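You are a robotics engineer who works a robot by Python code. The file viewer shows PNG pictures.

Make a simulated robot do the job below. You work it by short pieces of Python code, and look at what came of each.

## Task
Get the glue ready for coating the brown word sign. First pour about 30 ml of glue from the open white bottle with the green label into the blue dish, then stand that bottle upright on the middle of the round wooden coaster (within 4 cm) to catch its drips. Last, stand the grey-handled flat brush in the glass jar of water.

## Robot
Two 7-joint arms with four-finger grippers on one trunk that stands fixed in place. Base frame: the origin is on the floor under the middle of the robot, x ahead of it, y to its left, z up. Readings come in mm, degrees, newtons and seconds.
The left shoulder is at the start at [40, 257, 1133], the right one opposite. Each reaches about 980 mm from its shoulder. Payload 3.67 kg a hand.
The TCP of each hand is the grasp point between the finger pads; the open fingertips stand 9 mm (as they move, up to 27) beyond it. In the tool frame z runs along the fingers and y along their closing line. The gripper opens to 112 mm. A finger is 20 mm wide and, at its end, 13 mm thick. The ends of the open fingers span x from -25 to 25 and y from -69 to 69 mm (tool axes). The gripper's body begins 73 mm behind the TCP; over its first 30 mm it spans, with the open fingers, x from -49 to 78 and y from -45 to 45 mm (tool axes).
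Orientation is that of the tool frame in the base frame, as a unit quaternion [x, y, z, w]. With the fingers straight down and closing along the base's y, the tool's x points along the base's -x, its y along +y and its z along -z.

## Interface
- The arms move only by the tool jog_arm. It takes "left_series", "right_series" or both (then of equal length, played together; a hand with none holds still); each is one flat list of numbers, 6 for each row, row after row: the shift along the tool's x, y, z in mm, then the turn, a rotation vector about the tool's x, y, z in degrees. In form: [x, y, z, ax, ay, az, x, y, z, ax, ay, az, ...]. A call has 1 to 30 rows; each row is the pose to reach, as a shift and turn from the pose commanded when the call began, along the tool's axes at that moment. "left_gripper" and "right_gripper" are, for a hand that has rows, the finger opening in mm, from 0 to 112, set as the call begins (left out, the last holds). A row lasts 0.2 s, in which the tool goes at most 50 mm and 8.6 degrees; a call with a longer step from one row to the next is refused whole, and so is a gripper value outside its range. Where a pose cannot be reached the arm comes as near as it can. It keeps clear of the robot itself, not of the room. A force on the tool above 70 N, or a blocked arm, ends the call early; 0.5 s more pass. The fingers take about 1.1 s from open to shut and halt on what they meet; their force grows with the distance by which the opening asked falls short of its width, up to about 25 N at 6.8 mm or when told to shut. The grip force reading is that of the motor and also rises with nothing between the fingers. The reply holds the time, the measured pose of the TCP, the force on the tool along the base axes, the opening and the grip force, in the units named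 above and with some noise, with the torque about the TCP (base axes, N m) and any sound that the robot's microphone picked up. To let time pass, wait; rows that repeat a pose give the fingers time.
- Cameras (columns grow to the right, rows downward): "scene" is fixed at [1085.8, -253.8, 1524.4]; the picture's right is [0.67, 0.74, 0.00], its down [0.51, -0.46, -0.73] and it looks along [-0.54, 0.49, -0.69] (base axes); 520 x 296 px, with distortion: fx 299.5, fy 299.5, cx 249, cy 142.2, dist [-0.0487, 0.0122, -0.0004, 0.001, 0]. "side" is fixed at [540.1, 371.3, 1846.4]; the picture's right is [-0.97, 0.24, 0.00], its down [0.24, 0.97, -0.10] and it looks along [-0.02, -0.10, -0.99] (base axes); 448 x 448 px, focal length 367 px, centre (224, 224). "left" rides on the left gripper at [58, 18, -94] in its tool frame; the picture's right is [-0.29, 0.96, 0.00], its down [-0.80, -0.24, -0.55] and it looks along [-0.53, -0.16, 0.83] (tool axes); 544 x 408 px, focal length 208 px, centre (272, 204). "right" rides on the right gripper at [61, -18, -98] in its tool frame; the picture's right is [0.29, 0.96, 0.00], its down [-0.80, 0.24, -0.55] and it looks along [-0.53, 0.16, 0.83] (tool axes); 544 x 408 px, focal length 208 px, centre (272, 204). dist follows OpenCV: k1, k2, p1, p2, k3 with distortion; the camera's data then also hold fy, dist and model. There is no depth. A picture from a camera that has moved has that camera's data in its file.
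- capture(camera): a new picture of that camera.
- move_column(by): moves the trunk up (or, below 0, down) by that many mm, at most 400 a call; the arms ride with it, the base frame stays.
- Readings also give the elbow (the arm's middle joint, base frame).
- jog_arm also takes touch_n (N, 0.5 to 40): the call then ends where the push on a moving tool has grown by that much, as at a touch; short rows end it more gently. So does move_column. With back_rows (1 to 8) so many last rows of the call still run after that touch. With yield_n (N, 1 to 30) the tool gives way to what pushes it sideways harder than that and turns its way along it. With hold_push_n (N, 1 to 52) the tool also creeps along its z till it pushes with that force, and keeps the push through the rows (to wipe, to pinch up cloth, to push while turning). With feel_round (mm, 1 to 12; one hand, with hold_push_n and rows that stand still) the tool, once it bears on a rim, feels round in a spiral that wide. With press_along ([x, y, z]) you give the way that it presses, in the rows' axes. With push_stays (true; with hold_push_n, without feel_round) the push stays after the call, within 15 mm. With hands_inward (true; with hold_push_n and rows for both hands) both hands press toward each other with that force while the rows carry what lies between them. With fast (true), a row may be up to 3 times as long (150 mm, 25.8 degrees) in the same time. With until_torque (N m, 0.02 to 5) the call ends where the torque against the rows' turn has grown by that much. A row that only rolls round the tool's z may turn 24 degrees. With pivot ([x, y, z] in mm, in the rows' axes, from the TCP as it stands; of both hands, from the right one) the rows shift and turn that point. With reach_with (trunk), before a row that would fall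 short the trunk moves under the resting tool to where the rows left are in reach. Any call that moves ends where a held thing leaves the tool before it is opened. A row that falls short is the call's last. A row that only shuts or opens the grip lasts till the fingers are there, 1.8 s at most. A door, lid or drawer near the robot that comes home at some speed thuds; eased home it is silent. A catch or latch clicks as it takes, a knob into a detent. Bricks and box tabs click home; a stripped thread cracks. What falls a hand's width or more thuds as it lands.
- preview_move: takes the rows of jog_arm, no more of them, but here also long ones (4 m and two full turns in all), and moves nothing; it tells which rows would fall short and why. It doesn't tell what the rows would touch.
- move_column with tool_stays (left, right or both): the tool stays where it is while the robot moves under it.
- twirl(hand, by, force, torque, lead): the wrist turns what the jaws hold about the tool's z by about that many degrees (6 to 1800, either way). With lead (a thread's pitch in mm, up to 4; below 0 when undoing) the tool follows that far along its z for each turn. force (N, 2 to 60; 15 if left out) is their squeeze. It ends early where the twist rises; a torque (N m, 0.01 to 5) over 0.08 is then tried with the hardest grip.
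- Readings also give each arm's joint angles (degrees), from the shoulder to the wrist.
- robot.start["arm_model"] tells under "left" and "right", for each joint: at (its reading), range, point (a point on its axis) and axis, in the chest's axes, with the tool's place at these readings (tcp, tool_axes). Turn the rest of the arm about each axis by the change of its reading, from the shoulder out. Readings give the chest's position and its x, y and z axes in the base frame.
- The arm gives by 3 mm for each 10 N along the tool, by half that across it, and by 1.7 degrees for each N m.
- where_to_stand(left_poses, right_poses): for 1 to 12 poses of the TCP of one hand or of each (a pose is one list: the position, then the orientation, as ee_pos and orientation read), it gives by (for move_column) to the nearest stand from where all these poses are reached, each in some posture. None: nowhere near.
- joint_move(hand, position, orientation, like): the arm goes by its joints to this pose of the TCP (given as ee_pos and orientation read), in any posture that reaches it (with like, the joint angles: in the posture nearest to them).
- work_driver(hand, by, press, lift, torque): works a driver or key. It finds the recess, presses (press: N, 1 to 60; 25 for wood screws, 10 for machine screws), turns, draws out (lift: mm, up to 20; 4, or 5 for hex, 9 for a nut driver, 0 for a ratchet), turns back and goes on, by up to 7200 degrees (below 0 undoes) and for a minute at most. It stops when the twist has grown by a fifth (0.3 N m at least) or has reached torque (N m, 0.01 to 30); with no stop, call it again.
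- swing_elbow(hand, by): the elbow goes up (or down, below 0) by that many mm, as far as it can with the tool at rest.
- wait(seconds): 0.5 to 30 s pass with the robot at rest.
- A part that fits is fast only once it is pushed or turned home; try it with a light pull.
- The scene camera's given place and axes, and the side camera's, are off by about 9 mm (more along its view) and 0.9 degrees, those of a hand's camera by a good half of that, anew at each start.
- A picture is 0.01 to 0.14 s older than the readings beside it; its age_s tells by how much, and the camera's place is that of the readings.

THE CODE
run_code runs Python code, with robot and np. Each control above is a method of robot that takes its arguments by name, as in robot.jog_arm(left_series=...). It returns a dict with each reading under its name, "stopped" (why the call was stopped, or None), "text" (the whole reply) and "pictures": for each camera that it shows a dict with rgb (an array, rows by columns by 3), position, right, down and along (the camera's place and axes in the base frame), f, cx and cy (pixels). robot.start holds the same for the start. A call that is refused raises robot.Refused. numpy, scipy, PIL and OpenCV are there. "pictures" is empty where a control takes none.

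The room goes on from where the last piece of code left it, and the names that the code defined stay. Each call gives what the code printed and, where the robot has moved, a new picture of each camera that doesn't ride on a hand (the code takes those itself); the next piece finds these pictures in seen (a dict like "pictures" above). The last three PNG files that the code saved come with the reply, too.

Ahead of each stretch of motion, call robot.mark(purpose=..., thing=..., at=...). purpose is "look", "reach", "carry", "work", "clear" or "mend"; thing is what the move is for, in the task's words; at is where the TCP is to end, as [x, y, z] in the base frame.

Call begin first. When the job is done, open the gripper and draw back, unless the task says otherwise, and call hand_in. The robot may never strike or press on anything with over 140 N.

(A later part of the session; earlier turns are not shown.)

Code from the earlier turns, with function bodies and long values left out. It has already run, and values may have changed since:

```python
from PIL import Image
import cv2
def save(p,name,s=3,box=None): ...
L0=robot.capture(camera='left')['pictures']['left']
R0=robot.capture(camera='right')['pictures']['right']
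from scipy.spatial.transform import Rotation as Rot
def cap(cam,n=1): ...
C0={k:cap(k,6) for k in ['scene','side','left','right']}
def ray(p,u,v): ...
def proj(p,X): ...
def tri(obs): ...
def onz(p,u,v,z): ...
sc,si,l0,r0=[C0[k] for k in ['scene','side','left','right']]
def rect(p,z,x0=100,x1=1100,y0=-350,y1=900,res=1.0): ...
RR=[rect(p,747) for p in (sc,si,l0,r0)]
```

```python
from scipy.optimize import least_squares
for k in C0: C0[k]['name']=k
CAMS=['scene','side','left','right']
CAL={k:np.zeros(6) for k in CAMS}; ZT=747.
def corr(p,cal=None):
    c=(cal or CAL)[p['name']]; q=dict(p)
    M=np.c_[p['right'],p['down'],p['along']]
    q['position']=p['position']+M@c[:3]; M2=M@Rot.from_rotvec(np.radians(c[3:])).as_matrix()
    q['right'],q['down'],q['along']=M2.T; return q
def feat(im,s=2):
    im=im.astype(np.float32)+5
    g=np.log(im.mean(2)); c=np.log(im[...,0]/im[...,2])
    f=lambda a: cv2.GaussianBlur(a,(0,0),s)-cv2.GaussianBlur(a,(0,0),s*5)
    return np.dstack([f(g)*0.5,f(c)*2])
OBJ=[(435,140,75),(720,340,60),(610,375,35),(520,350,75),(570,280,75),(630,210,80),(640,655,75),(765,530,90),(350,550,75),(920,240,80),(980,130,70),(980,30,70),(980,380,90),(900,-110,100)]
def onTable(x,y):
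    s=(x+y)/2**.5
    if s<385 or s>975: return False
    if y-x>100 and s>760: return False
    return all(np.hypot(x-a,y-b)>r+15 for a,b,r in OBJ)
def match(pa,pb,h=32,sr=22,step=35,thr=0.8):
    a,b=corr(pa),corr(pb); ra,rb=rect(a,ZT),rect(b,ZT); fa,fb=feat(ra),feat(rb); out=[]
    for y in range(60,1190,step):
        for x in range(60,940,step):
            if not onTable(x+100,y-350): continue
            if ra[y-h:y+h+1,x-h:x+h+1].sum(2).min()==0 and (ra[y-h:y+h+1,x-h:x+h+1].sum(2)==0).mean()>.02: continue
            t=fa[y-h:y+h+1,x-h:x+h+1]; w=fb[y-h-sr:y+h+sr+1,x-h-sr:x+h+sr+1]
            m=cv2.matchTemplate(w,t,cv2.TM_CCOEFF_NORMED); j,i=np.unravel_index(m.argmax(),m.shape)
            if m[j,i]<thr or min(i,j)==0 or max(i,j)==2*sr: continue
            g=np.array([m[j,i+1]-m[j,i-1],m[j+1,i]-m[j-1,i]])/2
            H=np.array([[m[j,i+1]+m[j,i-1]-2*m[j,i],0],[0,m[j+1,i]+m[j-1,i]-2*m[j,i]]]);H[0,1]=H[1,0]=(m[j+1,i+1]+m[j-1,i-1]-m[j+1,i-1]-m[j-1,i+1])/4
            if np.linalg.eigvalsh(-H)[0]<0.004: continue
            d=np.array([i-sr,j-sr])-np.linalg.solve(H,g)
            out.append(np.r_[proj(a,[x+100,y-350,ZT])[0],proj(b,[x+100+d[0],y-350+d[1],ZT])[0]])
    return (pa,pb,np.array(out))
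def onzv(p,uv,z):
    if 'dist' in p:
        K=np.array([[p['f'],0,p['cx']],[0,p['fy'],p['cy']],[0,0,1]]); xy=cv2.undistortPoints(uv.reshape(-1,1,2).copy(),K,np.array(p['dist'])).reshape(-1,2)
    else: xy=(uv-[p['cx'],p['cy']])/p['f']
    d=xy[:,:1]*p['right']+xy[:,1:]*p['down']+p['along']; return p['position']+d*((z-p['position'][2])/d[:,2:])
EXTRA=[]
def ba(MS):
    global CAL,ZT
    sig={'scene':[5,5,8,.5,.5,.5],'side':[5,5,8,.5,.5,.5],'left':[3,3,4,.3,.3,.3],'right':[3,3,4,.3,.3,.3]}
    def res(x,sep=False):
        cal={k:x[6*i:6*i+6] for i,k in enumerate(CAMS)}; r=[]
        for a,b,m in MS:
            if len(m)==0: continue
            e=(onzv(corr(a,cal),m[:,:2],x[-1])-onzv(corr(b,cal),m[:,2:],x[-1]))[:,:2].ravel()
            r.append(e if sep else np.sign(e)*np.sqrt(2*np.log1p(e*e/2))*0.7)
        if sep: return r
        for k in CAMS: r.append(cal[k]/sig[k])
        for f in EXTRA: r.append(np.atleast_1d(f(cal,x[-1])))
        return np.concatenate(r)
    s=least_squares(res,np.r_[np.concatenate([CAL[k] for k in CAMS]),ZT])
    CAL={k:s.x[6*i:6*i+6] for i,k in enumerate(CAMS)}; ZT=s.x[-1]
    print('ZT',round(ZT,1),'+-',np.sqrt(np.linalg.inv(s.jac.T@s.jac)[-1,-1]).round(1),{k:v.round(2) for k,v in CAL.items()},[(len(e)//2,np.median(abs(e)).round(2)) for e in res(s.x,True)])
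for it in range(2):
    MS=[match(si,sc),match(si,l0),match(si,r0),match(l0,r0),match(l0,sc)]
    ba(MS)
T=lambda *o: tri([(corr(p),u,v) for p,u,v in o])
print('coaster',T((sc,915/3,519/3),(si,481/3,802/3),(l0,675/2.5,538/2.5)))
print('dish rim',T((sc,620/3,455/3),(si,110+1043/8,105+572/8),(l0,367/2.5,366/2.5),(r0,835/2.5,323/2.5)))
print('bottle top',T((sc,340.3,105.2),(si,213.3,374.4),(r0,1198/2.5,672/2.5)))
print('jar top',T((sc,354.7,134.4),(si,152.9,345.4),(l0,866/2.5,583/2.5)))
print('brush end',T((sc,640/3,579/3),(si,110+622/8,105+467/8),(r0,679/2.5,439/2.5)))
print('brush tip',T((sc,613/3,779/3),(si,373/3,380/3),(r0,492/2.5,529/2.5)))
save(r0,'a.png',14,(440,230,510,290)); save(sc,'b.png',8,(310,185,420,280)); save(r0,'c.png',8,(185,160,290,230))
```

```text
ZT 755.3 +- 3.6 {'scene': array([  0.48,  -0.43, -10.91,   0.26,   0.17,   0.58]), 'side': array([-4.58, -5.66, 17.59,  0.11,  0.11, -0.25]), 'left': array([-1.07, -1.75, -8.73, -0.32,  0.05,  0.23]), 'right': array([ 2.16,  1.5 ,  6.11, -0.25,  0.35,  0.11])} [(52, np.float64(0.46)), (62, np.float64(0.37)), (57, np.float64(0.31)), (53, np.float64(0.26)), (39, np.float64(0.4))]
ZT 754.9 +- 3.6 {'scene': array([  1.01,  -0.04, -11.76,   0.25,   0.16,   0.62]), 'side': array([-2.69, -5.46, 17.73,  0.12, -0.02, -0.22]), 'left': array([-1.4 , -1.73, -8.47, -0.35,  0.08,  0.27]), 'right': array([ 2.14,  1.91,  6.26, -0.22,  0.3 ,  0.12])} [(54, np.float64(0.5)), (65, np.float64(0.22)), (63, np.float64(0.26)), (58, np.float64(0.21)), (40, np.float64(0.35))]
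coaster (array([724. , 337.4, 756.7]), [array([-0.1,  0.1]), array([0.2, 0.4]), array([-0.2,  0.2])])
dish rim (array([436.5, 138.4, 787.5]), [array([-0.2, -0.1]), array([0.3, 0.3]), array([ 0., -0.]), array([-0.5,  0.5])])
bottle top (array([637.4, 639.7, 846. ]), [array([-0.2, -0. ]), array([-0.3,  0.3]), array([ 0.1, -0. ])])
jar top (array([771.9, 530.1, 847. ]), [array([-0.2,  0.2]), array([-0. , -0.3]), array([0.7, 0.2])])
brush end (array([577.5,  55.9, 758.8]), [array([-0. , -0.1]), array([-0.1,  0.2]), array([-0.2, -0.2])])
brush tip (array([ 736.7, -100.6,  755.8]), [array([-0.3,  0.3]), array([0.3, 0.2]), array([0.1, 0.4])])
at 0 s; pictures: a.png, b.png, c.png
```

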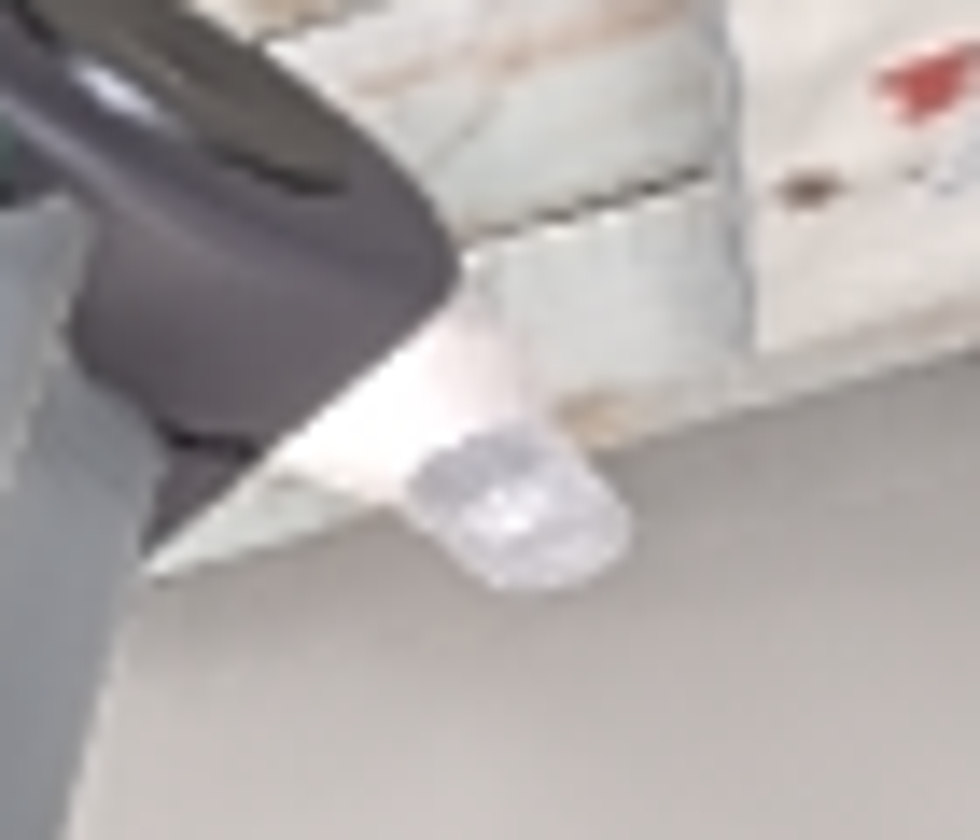

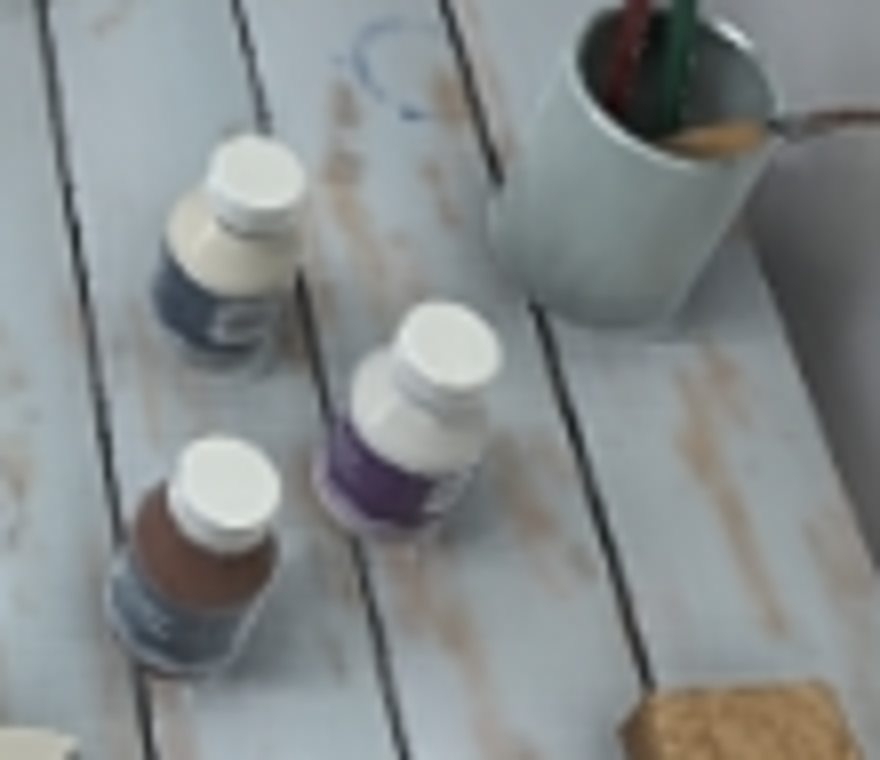

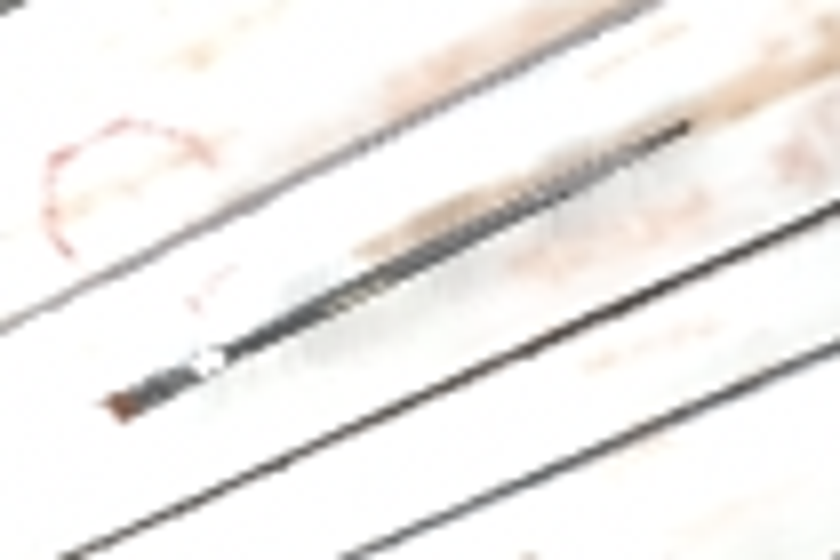

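```python
r=robot.capture(camera='left'); print(r['text']); print(r.keys())
for i in range(5):
    r=robot.capture(camera='left'); print(r.get('left_force'),r.get('left_ft_torque'),r.get('t'))
def overlay(p,name,s,box,curves):
    im=np.array(Image.fromarray(p['rgb']).crop(box).resize((int((box[2]-box[0])*s),int((box[3]-box[1])*s)),Image.BICUBIC))
    q=corr(p)
    for c in curves:
        uv=(proj(q,c)-box[:2])*s
        for a in uv:
            if np.all(np.abs(a)<1e4): cv2.circle(im,(int(a[0]),int(a[1])),1,(255,0,0),-1)
    if name: Image.fromarray(im).save(name)
    return im
def circ(c,r,n=60,ax=(0,0,1)):
    ax=np.array(ax,float); e1=np.cross(ax,[.3,.9,.1]); e1/=np.linalg.norm(e1); e2=np.cross(ax,e1)
    t=np.linspace(0,2*np.pi,n,endpoint=False); return np.array(c)+r*(np.cos(t)[:,None]*e1+np.sin(t)[:,None]*e2)
cs=[circ([637.4,639.7,z],r) for z,r in [(755,23),(812,23),(846,13.5)]]
Image.fromarray(np.hstack([overlay(sc,None,18,(320,95,360,135),cs),overlay(si,None,18,(193,350,233,390),cs)])).save('a.png')
cs=[circ([436.5,138.4,z],r) for z,r in [(758,27),(787.5,43)]]
Image.fromarray(np.vstack([np.hstack([overlay(sc,None,15,(187,134,227,174),cs),overlay(si,None,15,(220,157,260,197),cs)]),np.hstack([overlay(l0,None,10,(117,116,177,176),cs),overlay(r0,None,10,(304,99,364,159),cs)])])).save('b.png')
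```

```text
taken
dict_keys(['stopped', 'text', 'taken', 'pictures'])
None None None
None None None
None None None
None None None
None None None
at 0 s; pictures: a.png, b.png
```

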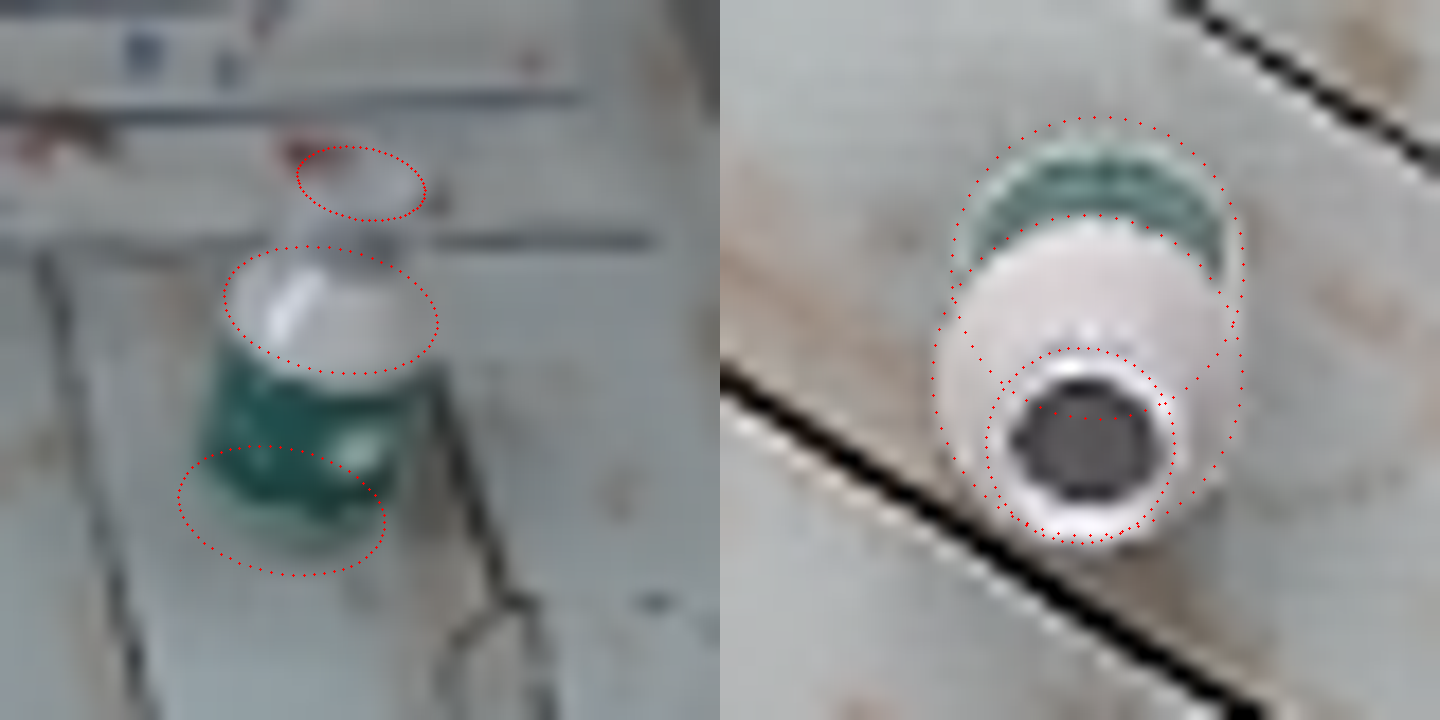

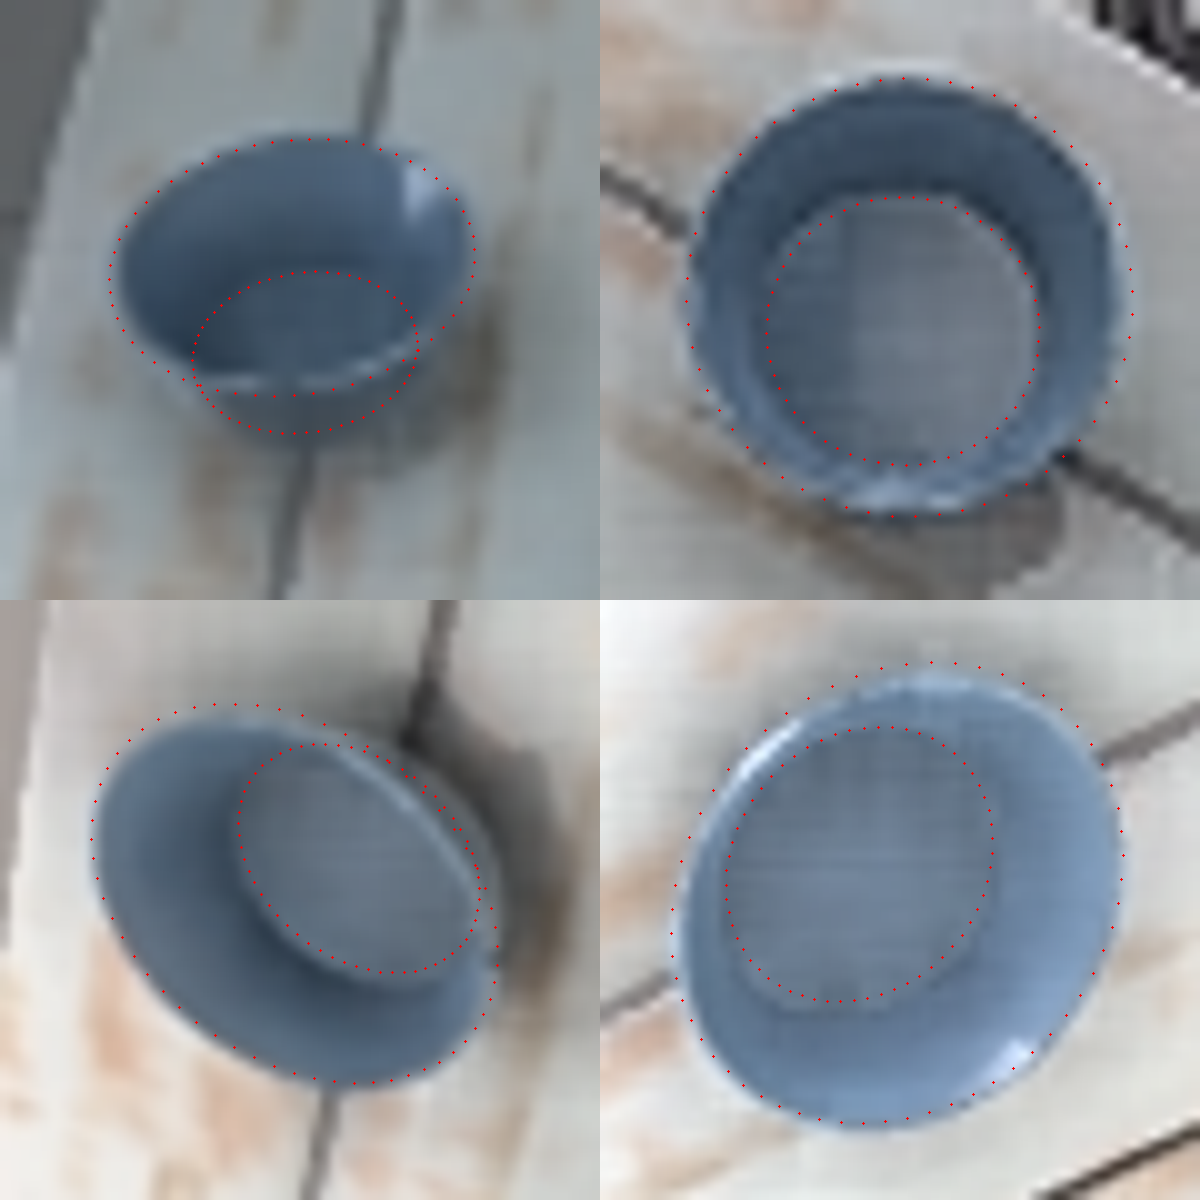

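```python
from scipy.spatial.transform import Slerp, RotationSpline
from scipy.interpolate import CubicSpline, PchipInterpolator
AM=robot.start['arm_model']; ST=dict(robot.start)
def fk(h,q,dz=0,pts=False):
    m=AM[h]; R=np.eye(3); t=np.zeros(3); PP=[]
    for i in range(7):
        p=np.array(m['point'][i]); PP.append(R@p+t)
        Ri=Rot.from_rotvec(np.array(m['axis'][i])*np.radians(q[i]-m['at'][i])).as_matrix()
        t=R@(p-Ri@p)+t; R=R@Ri
    Cx=np.array(ST['chest axes']).T; c=np.array(ST['chest position'])+[0,0,dz]
    if pts: return np.array([Cx@p+c for p in PP])
    return Cx@(R@np.array(m['tcp'])+t)+c, Cx@R@np.array(m['tool_axes']).T
def ik(h,p,R,q0,dz=0,w=0.02):
    rg=np.array(AM[h]['range']); q0=np.clip(q0,rg[:,0]+.1,rg[:,1]-.1)
    def f(q):
        a,b=fk(h,q,dz); return np.r_[a-p,5*np.degrees(Rot.from_matrix(b@R.T).as_rotvec()),w*(q-q0)]
    s=least_squares(f,q0,bounds=rg.T); return s.x,np.linalg.norm(s.fun[:6])
def ori(yaw,pitch):
    a,b=np.radians([yaw,pitch]); z=np.array([np.cos(a)*np.cos(b),np.sin(a)*np.cos(b),-np.sin(b)]); x=np.array([np.cos(a)*np.sin(b),np.sin(a)*np.sin(b),np.cos(b)])
    return np.c_[x,np.cross(z,x),z]
def rv(ax,deg): ax=np.array(ax,float); return Rot.from_rotvec(ax/np.linalg.norm(ax)*np.radians(deg)).as_matrix()
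def hd(y): return np.array([np.cos(np.radians(y)),np.sin(np.radians(y)),0])
def sols(h,p,R,n=25,dz=0):
    rg=np.array(AM[h]['range']); rs=np.random.RandomState(0); out=[]
    for i in range(n):
        q,e=ik(h,np.array(p,float),R,rs.uniform(rg[:,0],rg[:,1]),dz,w=0.002)
        if e<1: out.append((np.minimum(q-rg[:,0],rg[:,1]-q).min().round(),q.round().tolist(),fk(h,q,dz,True)[3].round().tolist()))
    return sorted(out,reverse=True)
np.set_printoptions(suppress=True,linewidth=160)
print(fk('left',ST['left_joint angles']))
for s in sols('left',[637,640,795],ori(15,28)): print(s)
CMD={h:(np.array(ST[h+'_ee_pos']),Rot.from_quat(ST[h+'_orientation']).as_matrix()) for h in ['left','right']}
def rows(h,poses,base=None):
    p0,R0=base or CMD[h]
    return [float(v) for p,R in poses for v in np.r_[R0.T@(p-p0),np.degrees(Rot.from_matrix(R0.T@R).as_rotvec())]]
```

```text
(array([ 430.57611988,  430.51062185, 1149.44697117]), array([[-1.00002612,  0.00057735,  0.00285834],
       [ 0.00065604,  1.00000411,  0.00050891],
       [-0.00285891,  0.00050901, -1.00003045]]))
(np.float64(54.0), [49.0, 83.0, -78.0, 90.0, -1.0, -20.0, -83.0], [97.0, 602.0, 1092.0])
(np.float64(54.0), [46.0, 83.0, -74.0, 90.0, -0.0, -20.0, -84.0], [96.0, 602.0, 1090.0])
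(np.float64(54.0), [36.0, 83.0, -64.0, 90.0, 2.0, -20.0, -88.0], [93.0, 602.0, 1084.0])
(np.float64(54.0), [20.0, 81.0, -45.0, 90.0, 5.0, -20.0, -95.0], [86.0, 601.0, 1070.0])
(np.float64(54.0), [19.0, 81.0, -44.0, 90.0, 6.0, -20.0, -95.0], [85.0, 600.0, 1069.0])
(np.float64(54.0), [17.0, 81.0, -41.0, 90.0, 7.0, -20.0, -97.0], [84.0, 600.0, 1066.0])
(np.float64(54.0), [7.0, 78.0, -29.0, 90.0, 11.0, -20.0, -105.0], [77.0, 598.0, 1051.0])
(np.float64(54.0), [6.0, 78.0, -27.0, 90.0, 12.0, -20.0, -106.0], [76.0, 597.0, 1047.0])
(np.float64(34.0), [-6.0, 64.0, -3.0, 90.0, 27.0, -25.0, -138.0], [55.0, 571.0, 974.0])
(np.float64(19.0), [31.0, -4.0, 57.0, 90.0, 18.0, -59.0, 128.0], [233.0, 257.0, 838.0])
(np.float64(18.0), [-1.0, 38.0, 16.0, 90.0, -146.0, 37.0, 3.0], [64.0, 481.0, 862.0])
(np.float64(17.0), [-5.0, 54.0, 5.0, 90.0, 32.0, -29.0, -155.0], [51.0, 542.0, 927.0])
(np.float64(13.0), [12.0, 13.0, 36.0, 90.0, -151.0, 50.0, -27.0], [135.0, 356.0, 809.0])
(np.float64(10.0), [68.0, -13.0, 98.0, 90.0, -3.0, -64.0, 90.0], [361.0, 211.0, 997.0])
(np.float64(10.0), [62.0, -13.0, 92.0, 90.0, 0.0, -64.0, 95.0], [346.0, 208.0, 967.0])
(np.float64(2.0), [4.0, 27.0, 24.0, 90.0, 33.0, -43.0, 170.0], [88.0, 428.0, 829.0])
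(np.float64(0.0), [90.0, -4.0, 123.0, 90.0, 164.0, 60.0, -114.0], [391.0, 258.0, 1118.0])
(np.float64(0.0), [90.0, -4.0, 123.0, 90.0, 164.0, 60.0, -114.0], [391.0, 258.0, 1118.0])
(np.float64(0.0), [33.0, -6.0, 60.0, 90.0, -164.0, 60.0, -56.0], [245.0, 247.0, 847.0])
at 0 s; pictures: none, as the robot has not moved
```

```python
def ease(n,a=0.25):
    t=np.linspace(0,1,400); v=np.minimum(1,np.minimum(t,1-t)/a+0.1); s=np.cumsum(v); s=(s-s[0])/(s[-1]-s[0]); return np.interp(np.arange(1,n+1)/n,t,s)
def track(h,poses,q=None,every=3):
    q=np.array(ST[h+'_joint angles'] if q is None else q,float)
    for i,(p,R) in enumerate(poses):
        q,e=ik(h,p,R,q)
        if i%every==0 or i==len(poses)-1 or e>1: print(i,p.round(),q.round(),round(e,1),'elb',fk(h,q,0,True)[3].round(),'wr',fk(h,q,0,True)[5].round())
    return q
B=np.array([637.4,639.7,795.]); Rg=ori(12,28); pre=B-135*hd(12)+[0,0,55]
p0,R0=CMD['left']
def path1(dyaw,n=28):
    out=[]; dR=Rot.from_matrix(R0@ori(180,90).T).as_rotvec()
    for s in ease(n,0.15):
        R=Rot.from_rotvec(dR*(1-s)).as_matrix()@ori(180+dyaw*s,90-62*s)
        p=p0+(pre-p0)*s; p[2]=p0[2]+(pre[2]-p0[2])*(0.5*s+0.5*s*s)
        out.append((p,R))
    return out
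for d in (-168,192):
    ps=path1(d); print(d); q=track('left',ps); print(robot.preview_move(left_series=rows('left',ps))['text'])
D=np.array([436.5,138.4,787.5])
for yaw in (-40,-15,10):
  for th in (60,105):
    print(yaw,th,sols('left',D-60*hd(yaw)+[0,0,35],ori(yaw,28+th),12)[:3])
```

```text
-168
0 [ 438.  434. 1144.] [ -1. 114.  20. 108. 120. -99.  23.] 0.0 elb [  72.  572. 1288.] wr [ 440.  434. 1366.]
3 [ 444.  449. 1130.] [  -7.  116.   22.  104.  119. -102.    6.] 0.0 elb [  88.  567. 1294.] wr [ 465.  444. 1351.]
6 [ 452.  471. 1107.] [ -14.  119.   23.  102.  115. -104.  -16.] 0.0 elb [ 111.  558. 1302.] wr [ 493.  441. 1322.]
9 [ 460.  493. 1079.] [ -18.  120.   22.  103.  107. -102.  -35.] 0.0 elb [ 124.  554. 1304.] wr [ 504.  427. 1285.]
12 [ 469.  515. 1046.] [-18. 119.  18. 109.  94. -98. -51.] 0.0 elb [ 123.  558. 1297.] wr [ 492.  412. 1241.]
15 [ 477.  537. 1009.] [-13. 115.  10. 117.  77. -90. -64.] 0.0 elb [ 104.  572. 1278.] wr [ 459.  408. 1188.]
18 [485. 559. 968.] [ -0. 114. -10. 124.  59. -75. -74.] 0.0 elb [  71.  581. 1268.] wr [ 412.  424. 1128.]
21 [494. 581. 922.] [  7. 118. -32. 127.  35. -52. -73.] 0.0 elb [  48.  576. 1284.] wr [ 363.  467. 1061.]
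24 [502. 602. 874.] [ 16. 113. -52. 122.  -2. -32. -62.] 0.0 elb [  26.  589. 1250.] wr [325. 533. 989.]
27 [505. 612. 850.] [ 25. 109. -65. 116. -27. -23. -49.] 0.0 elb [  14.  598. 1218.] wr [314. 571. 954.]
every row is in reach
192
0 [ 438.  434. 1144.] [ -1. 115.  20. 108. 120. -99.  26.] 0.0 elb [  71.  571. 1290.] wr [ 440.  435. 1366.]
3 [ 444.  449. 1130.] [ -4. 118.  17. 103. 123. -99.  38.] 0.0 elb [  82.  564. 1302.] wr [ 465.  457. 1351.]
6 [ 452.  471. 1107.] [ -8. 119.  13.  96. 130. -99.  55.] 0.0 elb [  94.  562. 1302.] wr [ 490.  506. 1322.]
9 [ 460.  493. 1079.] [ -8. 116.   8.  92. 135. -95.  71.] 0.0 elb [  93.  571. 1283.] wr [ 494.  565. 1285.]
12 [ 469.  515. 1046.] [ -1. 110.  -2.  90. 138. -88.  87.] 0.0 elb [  72.  588. 1249.] wr [ 471.  621. 1241.]
15 [ 477.  537. 1009.] [ 15. 111. -25.  94. 147. -72.  97.] 0.0 elb [  38.  590. 1250.] wr [ 428.  658. 1188.]
18 [485. 559. 968.] [ 23. 116. -44. 100. 158. -49. 102.] 0.0 elb [   8.  583. 1263.] wr [ 377.  666. 1128.]
21 [494. 581. 922.] [ 32. 116. -60. 109. 164. -23. 106.] 0.0 elb [ -16.  585. 1250.] wr [ 333.  643. 1061.]
24 [502. 602. 874.] [ 44. 111. -76. 115. 164.   6. 112.] 0.0 elb [ -23.  596. 1209.] wr [313. 597. 989.]
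27 [505. 612. 850.] [ 46. 107. -81. 116. 162.  21. 116.] 0.0 elb [ -11.  602. 1187.] wr [314. 571. 954.]
every row is in reach
-40 60 [(np.float64(12.0), [104.0, 58.0, -119.0, 132.0, -98.0, 71.0, 34.0], [249.0, 538.0, 1168.0]), (np.float64(12.0), [65.0, 61.0, -79.0, 132.0, 73.0, -88.0, -150.0], [222.0, 548.0, 1055.0]), (np.float64(12.0), [38.0, 54.0, -52.0, 132.0, 64.0, -101.0, -155.0], [194.0, 526.0, 968.0])]
-40 105 [(np.float64(11.0), [95.0, 31.0, -116.0, 103.0, -70.0, 104.0, 29.0], [354.0, 414.0, 1146.0]), (np.float64(0.0), [80.0, 35.0, -99.0, 103.0, 101.0, -115.0, -148.0], [339.0, 432.0, 1077.0]), (np.float64(0.0), [80.0, 35.0, -99.0, 103.0, 101.0, -115.0, -148.0], [339.0, 432.0, 1077.0])]
-15 60 [(np.float64(11.0), [64.0, 57.0, -79.0, 133.0, -110.0, 91.0, 60.0], [237.0, 534.0, 1042.0]), (np.float64(11.0), [45.0, 53.0, -60.0, 133.0, -116.0, 100.0, 56.0], [215.0, 519.0, 977.0]), (np.float64(10.0), [105.0, 53.0, -120.0, 134.0, -98.0, 70.0, 65.0], [270.0, 520.0, 1179.0])]
-15 105 [(np.float64(16.0), [90.0, 37.0, -110.0, 101.0, -62.0, 99.0, 47.0], [339.0, 442.0, 1122.0]), (np.float64(0.0), [66.0, 39.0, -82.0, 101.0, 104.0, -115.0, -127.0], [310.0, 452.0, 1019.0]), (np.float64(0.0), [66.0, 39.0, -82.0, 101.0, -76.0, 115.0, 53.0], [310.0, 452.0, 1019.0])]
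10 60 [(np.float64(12.0), [106.0, 46.0, -121.0, 132.0, -96.0, 69.0, 94.0], [295.0, 492.0, 1192.0]), (np.float64(12.0), [62.0, 51.0, -78.0, 132.0, 69.0, -94.0, -92.0], [258.0, 511.0, 1025.0]), (np.float64(12.0), [46.0, 47.0, -62.0, 132.0, -118.0, 103.0, 84.0], [235.0, 496.0, 964.0])]
10 105 [(np.float64(26.0), [87.0, 43.0, -107.0, 103.0, -56.0, 89.0, 65.0], [317.0, 472.0, 1110.0]), (np.float64(0.0), [46.0, 38.0, -57.0, 103.0, 100.0, -115.0, -105.0], [261.0, 452.0, 942.0])]
at 0 s; pictures: scene, side
```

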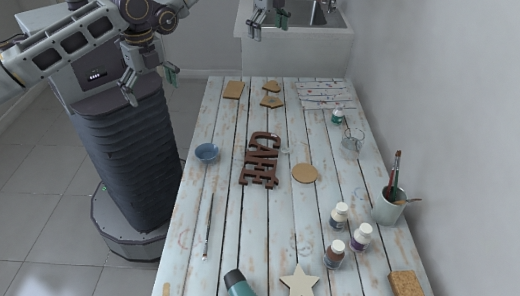

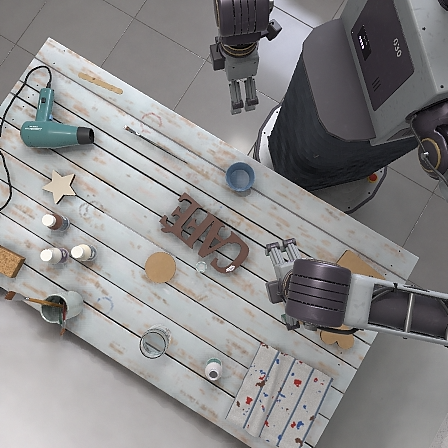

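```python
ps=path1(-168)
def dense(keys,dp=25,da=6):
    out=[]
    for (p,R),(p2,R2) in zip(keys[:-1],keys[1:]):
        w=Rot.from_matrix(R2@R.T).as_rotvec(); n=int(max(1,np.linalg.norm(p2-p)/dp,np.degrees(np.linalg.norm(w))/da)+.99)
        out+=[(p+(p2-p)*s,Rot.from_rotvec(w*s).as_matrix()@R) for s in np.arange(1,n+1)/n]
    return out
for yaw in (-35,-20):
    seq=ps[3::4]+[(B,Rg),(B+[-20,-20,80],Rg),(D-20*hd(yaw)+[0,0,75],ori(yaw,28+15)),(D-60*hd(yaw)+[0,0,35],ori(yaw,28+60)),(D-55*hd(yaw)+[0,0,50],ori(yaw,28+110))]
    print(yaw,robot.preview_move(left_series=rows('left',seq))['text'])
    track('left',dense([CMD['left']]+seq),every=6)
```

```text
-35 left hand would fall short: row 10, 11, 12 (row 10: joint 4, 7 at its end (1 is at the shoulder); short by 23.0 mm and 14.0 degrees; another posture of the arm reaches the last pose; with reach_with the robot looks for a place from which the rows are in reach)
0 [ 439.  438. 1140.] [  -3.  115.   20.  107.  120. -100.   19.] 0.0 elb [  76.  571. 1290.] wr [ 447.  437. 1362.]
6 [ 453.  473. 1104.] [ -14.  119.   23.  102.  115. -103.  -17.] 0.0 elb [ 111.  558. 1302.] wr [ 494.  439. 1319.]
12 [ 466.  508. 1057.] [ -18.  120.   20.  107.   99. -100.  -46.] 0.0 elb [ 125.  555. 1300.] wr [ 498.  416. 1256.]
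18 [479. 543. 998.] [-10. 114.   6. 119.  72. -88. -67.] 0.0 elb [  95.  578. 1269.] wr [ 446.  410. 1172.]
24 [492. 578. 928.] [  7. 117. -30. 127.  39. -54. -73.] 0.0 elb [  49.  576. 1282.] wr [ 369.  461. 1070.]
30 [505. 612. 850.] [ 25. 109. -65. 116. -27. -23. -49.] 0.0 elb [  14.  598. 1218.] wr [314. 571. 954.]
36 [637. 640. 795.] [ 28.  83. -55.  89.   3. -16. -92.] 0.0 elb [  88.  602. 1080.] wr [446. 599. 899.]
42 [599. 575. 874.] [ 30.  96. -55. 108.  15. -20. -98.] 0.0 elb [  49.  609. 1152.] wr [407. 549. 982.]
48 [542. 441. 870.] [  28.  101.  -55.  126.   16.  -23. -102.] 0.0 elb [  36.  607. 1178.] wr [358. 456. 993.]
54 [486. 306. 867.] [  24.   98.  -50.  139.   24.  -29. -116.] 0.0 elb [  48.  608. 1163.] wr [ 320.  361. 1003.]
58 [448. 217. 864.] [  18.   88.  -43.  144.   32.  -38. -130.] 4.9 elb [  72.  607. 1107.] wr [ 305.  296. 1008.]
59 [439. 195. 864.] [   9.   82.  -33.  144.   35.  -42. -137.] 10.8 elb [  76.  602. 1071.] wr [ 307.  281. 1007.]
60 [430. 172. 863.] [   2.   72.  -25.  144.   38.  -49. -147.] 15.5 elb [  71.  587. 1014.] wr [ 308.  264. 1007.]
61 [420. 150. 862.] [  -2.   61.  -22.  144.   39.  -57. -156.] 19.1 elb [ 63. 558. 952.] wr [ 308.  246. 1008.]
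62 [416. 153. 858.] [  -1.   55.  -20.  144.   41.  -68. -160.] 15.1 elb [ 66. 538. 922.] wr [ 313.  238. 1020.]
63 [412. 156. 852.] [   1.   51.  -20.  144.   42.  -77. -162.] 9.1 elb [ 74. 524. 906.] wr [ 316.  230. 1031.]
64 [408. 158. 848.] [   4.   50.  -22.  144.   43.  -84. -161.] 1.3 elb [ 86. 520. 903.] wr [ 318.  222. 1039.]
66 [400. 164. 838.] [  12.   47.  -28.  140.   47.  -98. -159.] 0.0 elb [121. 504. 895.] wr [ 341.  205. 1047.]
72 [389. 172. 828.] [  48.   45.  -60.  122.   73. -115. -146.] 0.0 elb [249. 487. 968.] wr [ 435.  140. 1042.]
78 [391. 170. 838.] [  85.   32. -104.   98.  109. -115. -145.] 0.0 elb [ 350.  418. 1097.] wr [526.  76. 986.]
-20 left hand would fall short: row 10, 11, 12 (row 10: joint 4, 7 at its end (1 is at the shoulder); short by 48.0 mm and 30.0 degrees; another posture of the arm reaches the last pose; with reach_with the robot looks for a place from which the rows are in reach)
0 [ 439.  438. 1140.] [  -3.  115.   20.  107.  120. -100.   19.] 0.0 elb [  76.  571. 1290.] wr [ 447.  437. 1362.]
6 [ 453.  473. 1104.] [ -14.  119.   23.  102.  115. -103.  -17.] 0.0 elb [ 111.  558. 1302.] wr [ 494.  439. 1319.]
12 [ 466.  508. 1057.] [ -18.  120.   20.  107.   99. -100.  -46.] 0.0 elb [ 125.  555. 1300.] wr [ 498.  416. 1256.]
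18 [479. 543. 998.] [-10. 114.   6. 119.  72. -88. -67.] 0.0 elb [  95.  578. 1269.] wr [ 446.  410. 1172.]
24 [492. 578. 928.] [  7. 117. -30. 127.  39. -54. -73.] 0.0 elb [  49.  576. 1282.] wr [ 369.  461. 1070.]
30 [505. 612. 850.] [ 25. 109. -65. 116. -27. -23. -49.] 0.0 elb [  14.  598. 1218.] wr [314. 571. 954.]
36 [637. 640. 795.] [ 28.  83. -55.  89.   3. -16. -92.] 0.0 elb [  88.  602. 1080.] wr [446. 599. 899.]
42 [598. 575. 874.] [ 30.  96. -55. 109.  15. -22. -97.] 0.0 elb [  50.  609. 1151.] wr [408. 544. 982.]
48 [541. 439. 870.] [ 29.  99. -55. 128.  14. -30. -98.] 0.0 elb [  40.  608. 1169.] wr [357. 437. 993.]
54 [484. 303. 867.] [  28.   93.  -54.  142.   18.  -43. -106.] 0.0 elb [  58.  609. 1138.] wr [ 312.  330. 1003.]
56 [465. 258. 865.] [  21.   88.  -46.  144.   20.  -48. -111.] 6.0 elb [  73.  607. 1105.] wr [ 304.  295. 1004.]
57 [456. 236. 865.] [   8.   81.  -33.  144.   22.  -52. -118.] 14.1 elb [  75.  601. 1064.] wr [ 305.  278. 1003.]
58 [446. 213. 864.] [  -1.   69.  -23.  144.   23.  -59. -130.] 21.1 elb [ 65. 580. 994.] wr [ 305.  259. 1003.]
59 [437. 190. 864.] [  -5.   55.  -20.  144.   22.  -66. -142.] 26.8 elb [ 51. 538. 921.] wr [ 305.  239. 1002.]
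60 [427. 168. 863.] [  -7.   41.  -19.  144.   19.  -73. -153.] 31.0 elb [ 36. 480. 860.] wr [ 303.  217. 1003.]
61 [418. 145. 862.] [  -9.   27.  -19.  144.   13.  -79. -164.] 33.7 elb [ 16. 407. 815.] wr [ 299.  194. 1004.]
62 [413. 147. 858.] [ -10.   17.  -16.  144.   11.  -89. -172.] 27.9 elb [ 13. 350. 794.] wr [ 305.  191. 1018.]
63 [408. 149. 852.] [  -7.   16.  -17.  144.   11.  -97. -172.] 20.0 elb [ 26. 343. 791.] wr [ 308.  188. 1029.]
64 [404. 150. 848.] [  -6.   15.  -17.  144.   12. -104. -172.] 10.6 elb [ 35. 337. 790.] wr [ 311.  185. 1038.]
66 [394. 154. 838.] [  -0.   18.  -19.  142.   17. -115. -167.] 0.0 elb [ 69. 353. 795.] wr [ 327.  178. 1047.]
72 [382. 158. 828.] [  45.   44.  -56.  122.   74. -115. -131.] 0.0 elb [244. 480. 953.] wr [ 434.  139. 1042.]
78 [385. 157. 838.] [  76.   36.  -93.   98.  111. -115. -132.] 0.0 elb [ 333.  437. 1060.] wr [539. 101. 986.]
at 0 s; pictures: scene, side
```

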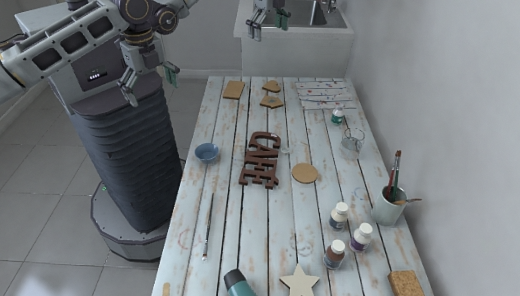

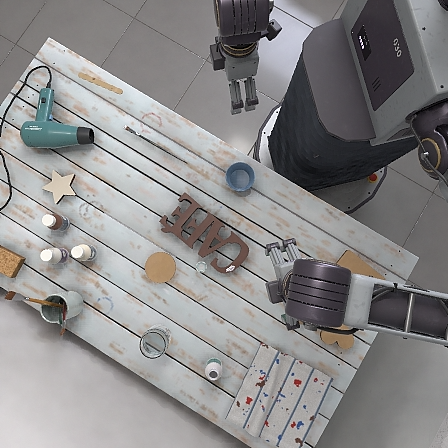

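```python
def pourpose(yaw,side,th,lipz=None,pitch=28):
    u=hd(yaw+side); Rt=rv(np.cross([0,0,1],u),th)
    lip=Rt@(np.array([0,0,51.])+13*u)
    z=np.interp(th,[0,45,70,90,110],[900,848,824,815,815])
    return np.r_[(D-8*u)[:2],z]-lip, Rt@ori(yaw,pitch)
rg=np.array(AM['left']['range'])
def ikm(p,R,q0,dz):
    def f(q):
        a,b=fk('left',q,dz); m=np.minimum(q-rg[:,0],rg[:,1]-q)
        return np.r_[a-p,5*np.degrees(Rot.from_matrix(b@R.T).as_rotvec()),0.005*(q-q0),0.03*np.maximum(0,30-m)]
    s=least_squares(f,np.clip(q0,rg[:,0]+.1,rg[:,1]-.1),bounds=rg.T,max_nfev=60); return s.x,np.linalg.norm(s.fun[:6])
for dz in (0,150):
  for yaw in (-30,-50,-70):
    for side in (0,25,50):
        q=np.array([40,90,-65,125,30,-30,-110.]); o=[]
        for th in (0,30,60,85,110):
            q,e=ikm(*pourpose(yaw,side,th),q,dz); m=np.minimum(q-rg[:,0],rg[:,1]-q); o.append('j%d:%d'%(m.argmin()+1,m.min()))
            if th==60: q60=q
        print(dz,yaw,side,o,q60.round(),q.round())
```

```text
0 -30 0 ['j4:0', 'j4:0', 'j4:11', 'j6:25', 'j6:13'] [  58.   59.  -73.  133.   70.  -91. -139.] [ 102.   27. -124.   98.  124. -102. -148.]
0 -30 25 ['j4:0', 'j4:0', 'j4:11', 'j6:26', 'j6:22'] [  23.   56.  -38.  132.   74.  -86. -140.] [  80.   48.  -99.   99.  132.  -93. -140.]
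0 -30 50 ['j4:0', 'j4:0', 'j4:9', 'j4:20', 'j6:29'] [  -1.   56.  -20.  135.   77.  -65. -142.] [  12.   46.  -24.  111.  114.  -85. -130.]
0 -50 0 ['j4:3', 'j4:3', 'j4:13', 'j7:14', 'j6:10'] [ 102.   59. -118.  131.   83.  -71. -158.] [ 103.   23. -125.  100.  114. -105. -161.]
0 -50 25 ['j4:2', 'j4:4', 'j7:11', 'j7:16', 'j6:14'] [  68.   67.  -84.  127.   94.  -72. -161.] [  90.   39. -111.   94.  132. -101. -156.]
0 -50 50 ['j4:2', 'j7:3', 'j7:6', 'j7:18', 'j6:23'] [  30.   70.  -50.  126.  102.  -61. -166.] [  41.   53.  -57.  101.  130.  -92. -146.]
0 -70 0 ['j4:14', 'j4:11', 'j4:16', 'j6:24', 'j6:14'] [  70.   62.  -84.  128. -104.   85.   -4.] [ 110.   17. -131.  105.  -73.  101.    5.]
0 -70 25 ['j4:12', 'j4:13', 'j4:23', 'j6:26', 'j6:11'] [ 70.  63. -84. 121. -82.  80.  -3.] [ 101.   28. -126.   92.  -48.  103.    6.]
0 -70 50 ['j4:11', 'j4:15', 'j4:26', 'j6:30', 'j6:21'] [ 66.  68. -85. 117. -62.  68.  -8.] [  89.   45. -117.   92.  -29.   93.    8.]
150 -30 0 ['j4:16', 'j4:13', 'j4:22', 'j6:27', 'j6:17'] [  43.   54.  -78.  121.   52.  -80. -143.] [  82.   23. -121.   84.  111.  -97. -151.]
150 -30 25 ['j4:16', 'j4:14', 'j4:24', 'j7:25', 'j7:23'] [  40.   60.  -75.  120.   69.  -59. -142.] [  60.   41.  -91.   85.  118.  -91. -149.]
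150 -30 50 ['j4:16', 'j4:16', 'j7:24', 'j7:16', 'j7:24'] [  42.   66.  -85.  119.   82.  -28. -148.] [  10.   41.  -34.   94.  109.  -82. -148.]
150 -50 0 ['j4:21', 'j4:17', 'j7:17', 'j7:13', 'j7:9'] [  83.   52. -120.  120.   66.  -60. -155.] [  84.   19. -124.   87.  101. -100. -163.]
150 -50 25 ['j4:21', 'j4:19', 'j7:6', 'j7:7', 'j7:8'] [  79.   57. -116.  115.   90.  -50. -165.] [  70.   33. -105.   80.  118.  -98. -163.]
150 -50 50 ['j4:20', 'j3:16', 'j7:0', 'j7:3', 'j7:13'] [  22.   60.  -57.  114.   90.  -54. -172.] [  29.   42.  -53.   84.  115.  -94. -158.]
150 -70 0 ['j4:31', 'j4:24', 'j4:27', 'j6:28', 'j6:15'] [  63.   56.  -97.  117. -117.   70.   -4.] [  87.   16. -128.   92.  -89.   99.    7.]
150 -70 25 ['j4:29', 'j4:27', 'j3:33', 'j3:31', 'j6:16'] [  78.   54. -114.  109.  -84.   58.   -9.] [  82.   23. -123.   77.  -59.   98.    1.]
150 -70 50 ['j4:28', 'j3:29', 'j3:29', 'j3:29', 'j6:24'] [  76.   57. -117.  103.  -54.   50.  -27.] [  74.   35. -118.   74.  -33.   90.   -4.]
at 0 s; pictures: none, as the robot has not moved
```

```python
def upd(r):
    for k,v in r.items():
        if k not in('pictures','chest position','chest axes'): ST[k]=v
def meas(r=None,h='left'):
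    r=r or ST; return np.array(r[h+'_ee_pos']),Rot.from_quat(r[h+'_orientation']).as_matrix()
def go(poses,h='left',grip=None,quiet=False,**kw):
    a={h+'_series':rows(h,poses)}
    if grip is not None: a[h+'_gripper']=grip
    r=robot.jog_arm(**a,**kw); upd(r)
    CMD[h]=poses[-1] if not r['stopped'] else meas(r,h)
    if not quiet:
        p,R=meas(r,h); print('t',r['t'],'stop',r['stopped'],'pos',p,'err',(p-poses[-1][0]).round(1),np.degrees(Rot.from_matrix(R@poses[-1][1].T).as_rotvec()).round(1),'F',r[h+'_force'],'w',r[h+'_gripper_width'],r[h+'_grip_force'],'q',r[h+'_joint angles'],'chest',r['chest position'])
    return r
def shot(cam,n=3):
    p=cap(cam,n); p['name']=cam; return p
robot.mark(purpose='reach',thing='open white glue bottle with the green label',at=pre.tolist())
r=go(path1(-168,29),grip=88); print(r['text'])
l1=shot('left'); print({a:b for a,b in l1.items() if a!='rgb'})
cs=[circ([637.4,639.7,z],r_) for z,r_ in [(755,23),(812,23),(846,13.5)]]
_=overlay(l1,'a.png',2.5,(0,0,544,408),cs)
```

```text
t 7.1 stop None pos [503.4 611.4 852.8] err [-2.  -0.2  2.8] [ 0.2 -0.1  0. ] F [-0.4, -0.4, -0.8] w 87.7 0.1 q [28.3, 110.2, -67.3, 117.6, -26.1, -23.6, -50.4] chest [2.6, 2.3, 1132.3]
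t: 7.1
left_ee_pos: [503.4, 611.4, 852.8]
left_orientation: [0.852, 0.089, 0.513, -0.055]
left_force: [-0.4, -0.4, -0.8]
left_ft_torque: [-0.01, 0.0, 0.02]
left_gripper_width: 87.7
left_grip_force: 0.1
left_joint angles: [28.3, 110.2, -67.3, 117.6, -26.1, -23.6, -50.4]
left_elbow: [6.0, 596.7, 1219.4]
right_ee_pos: [429.6, 7.0, 1107.2]
right_orientation: [-0.002, 1.0, -0.001, -0.001]
right_force: [0.6, 0.3, -0.5]
right_ft_torque: [0.02, 0.02, 0.03]
right_gripper_width: 112.0
right_grip_force: 0.0
right_joint angles: [102.6, 24.4, -75.1, 105.8, -73.0, 105.7, -94.8]
right_elbow: [364.5, -372.5, 1213.4]
left joints allow a turn about the tool's z of: [180.0, -350.0]
trunk travel left (down, up): [-253.0, 261.0]
chest position: [2.6, 2.3, 1132.3]
chest axes: [[1.0, 0.0, -0.0034], [0.0, 1.0, -0.002], [0.0034, 0.002, 1.0]]
{'position': array([454.4, 581.1, 949.6]), 'right': array([ 0.0685, -0.9637, -0.258 ]), 'down': array([-0.8947,  0.0551, -0.4432]), 'along': array([ 0.4413,  0.2612, -0.8585]), 'f': 208.4, 'cx': 272.0, 'cy': 204.0, 'age_s': 0.101, 'name': 'left'}
at 7 s; pictures: scene, side, a.png
```

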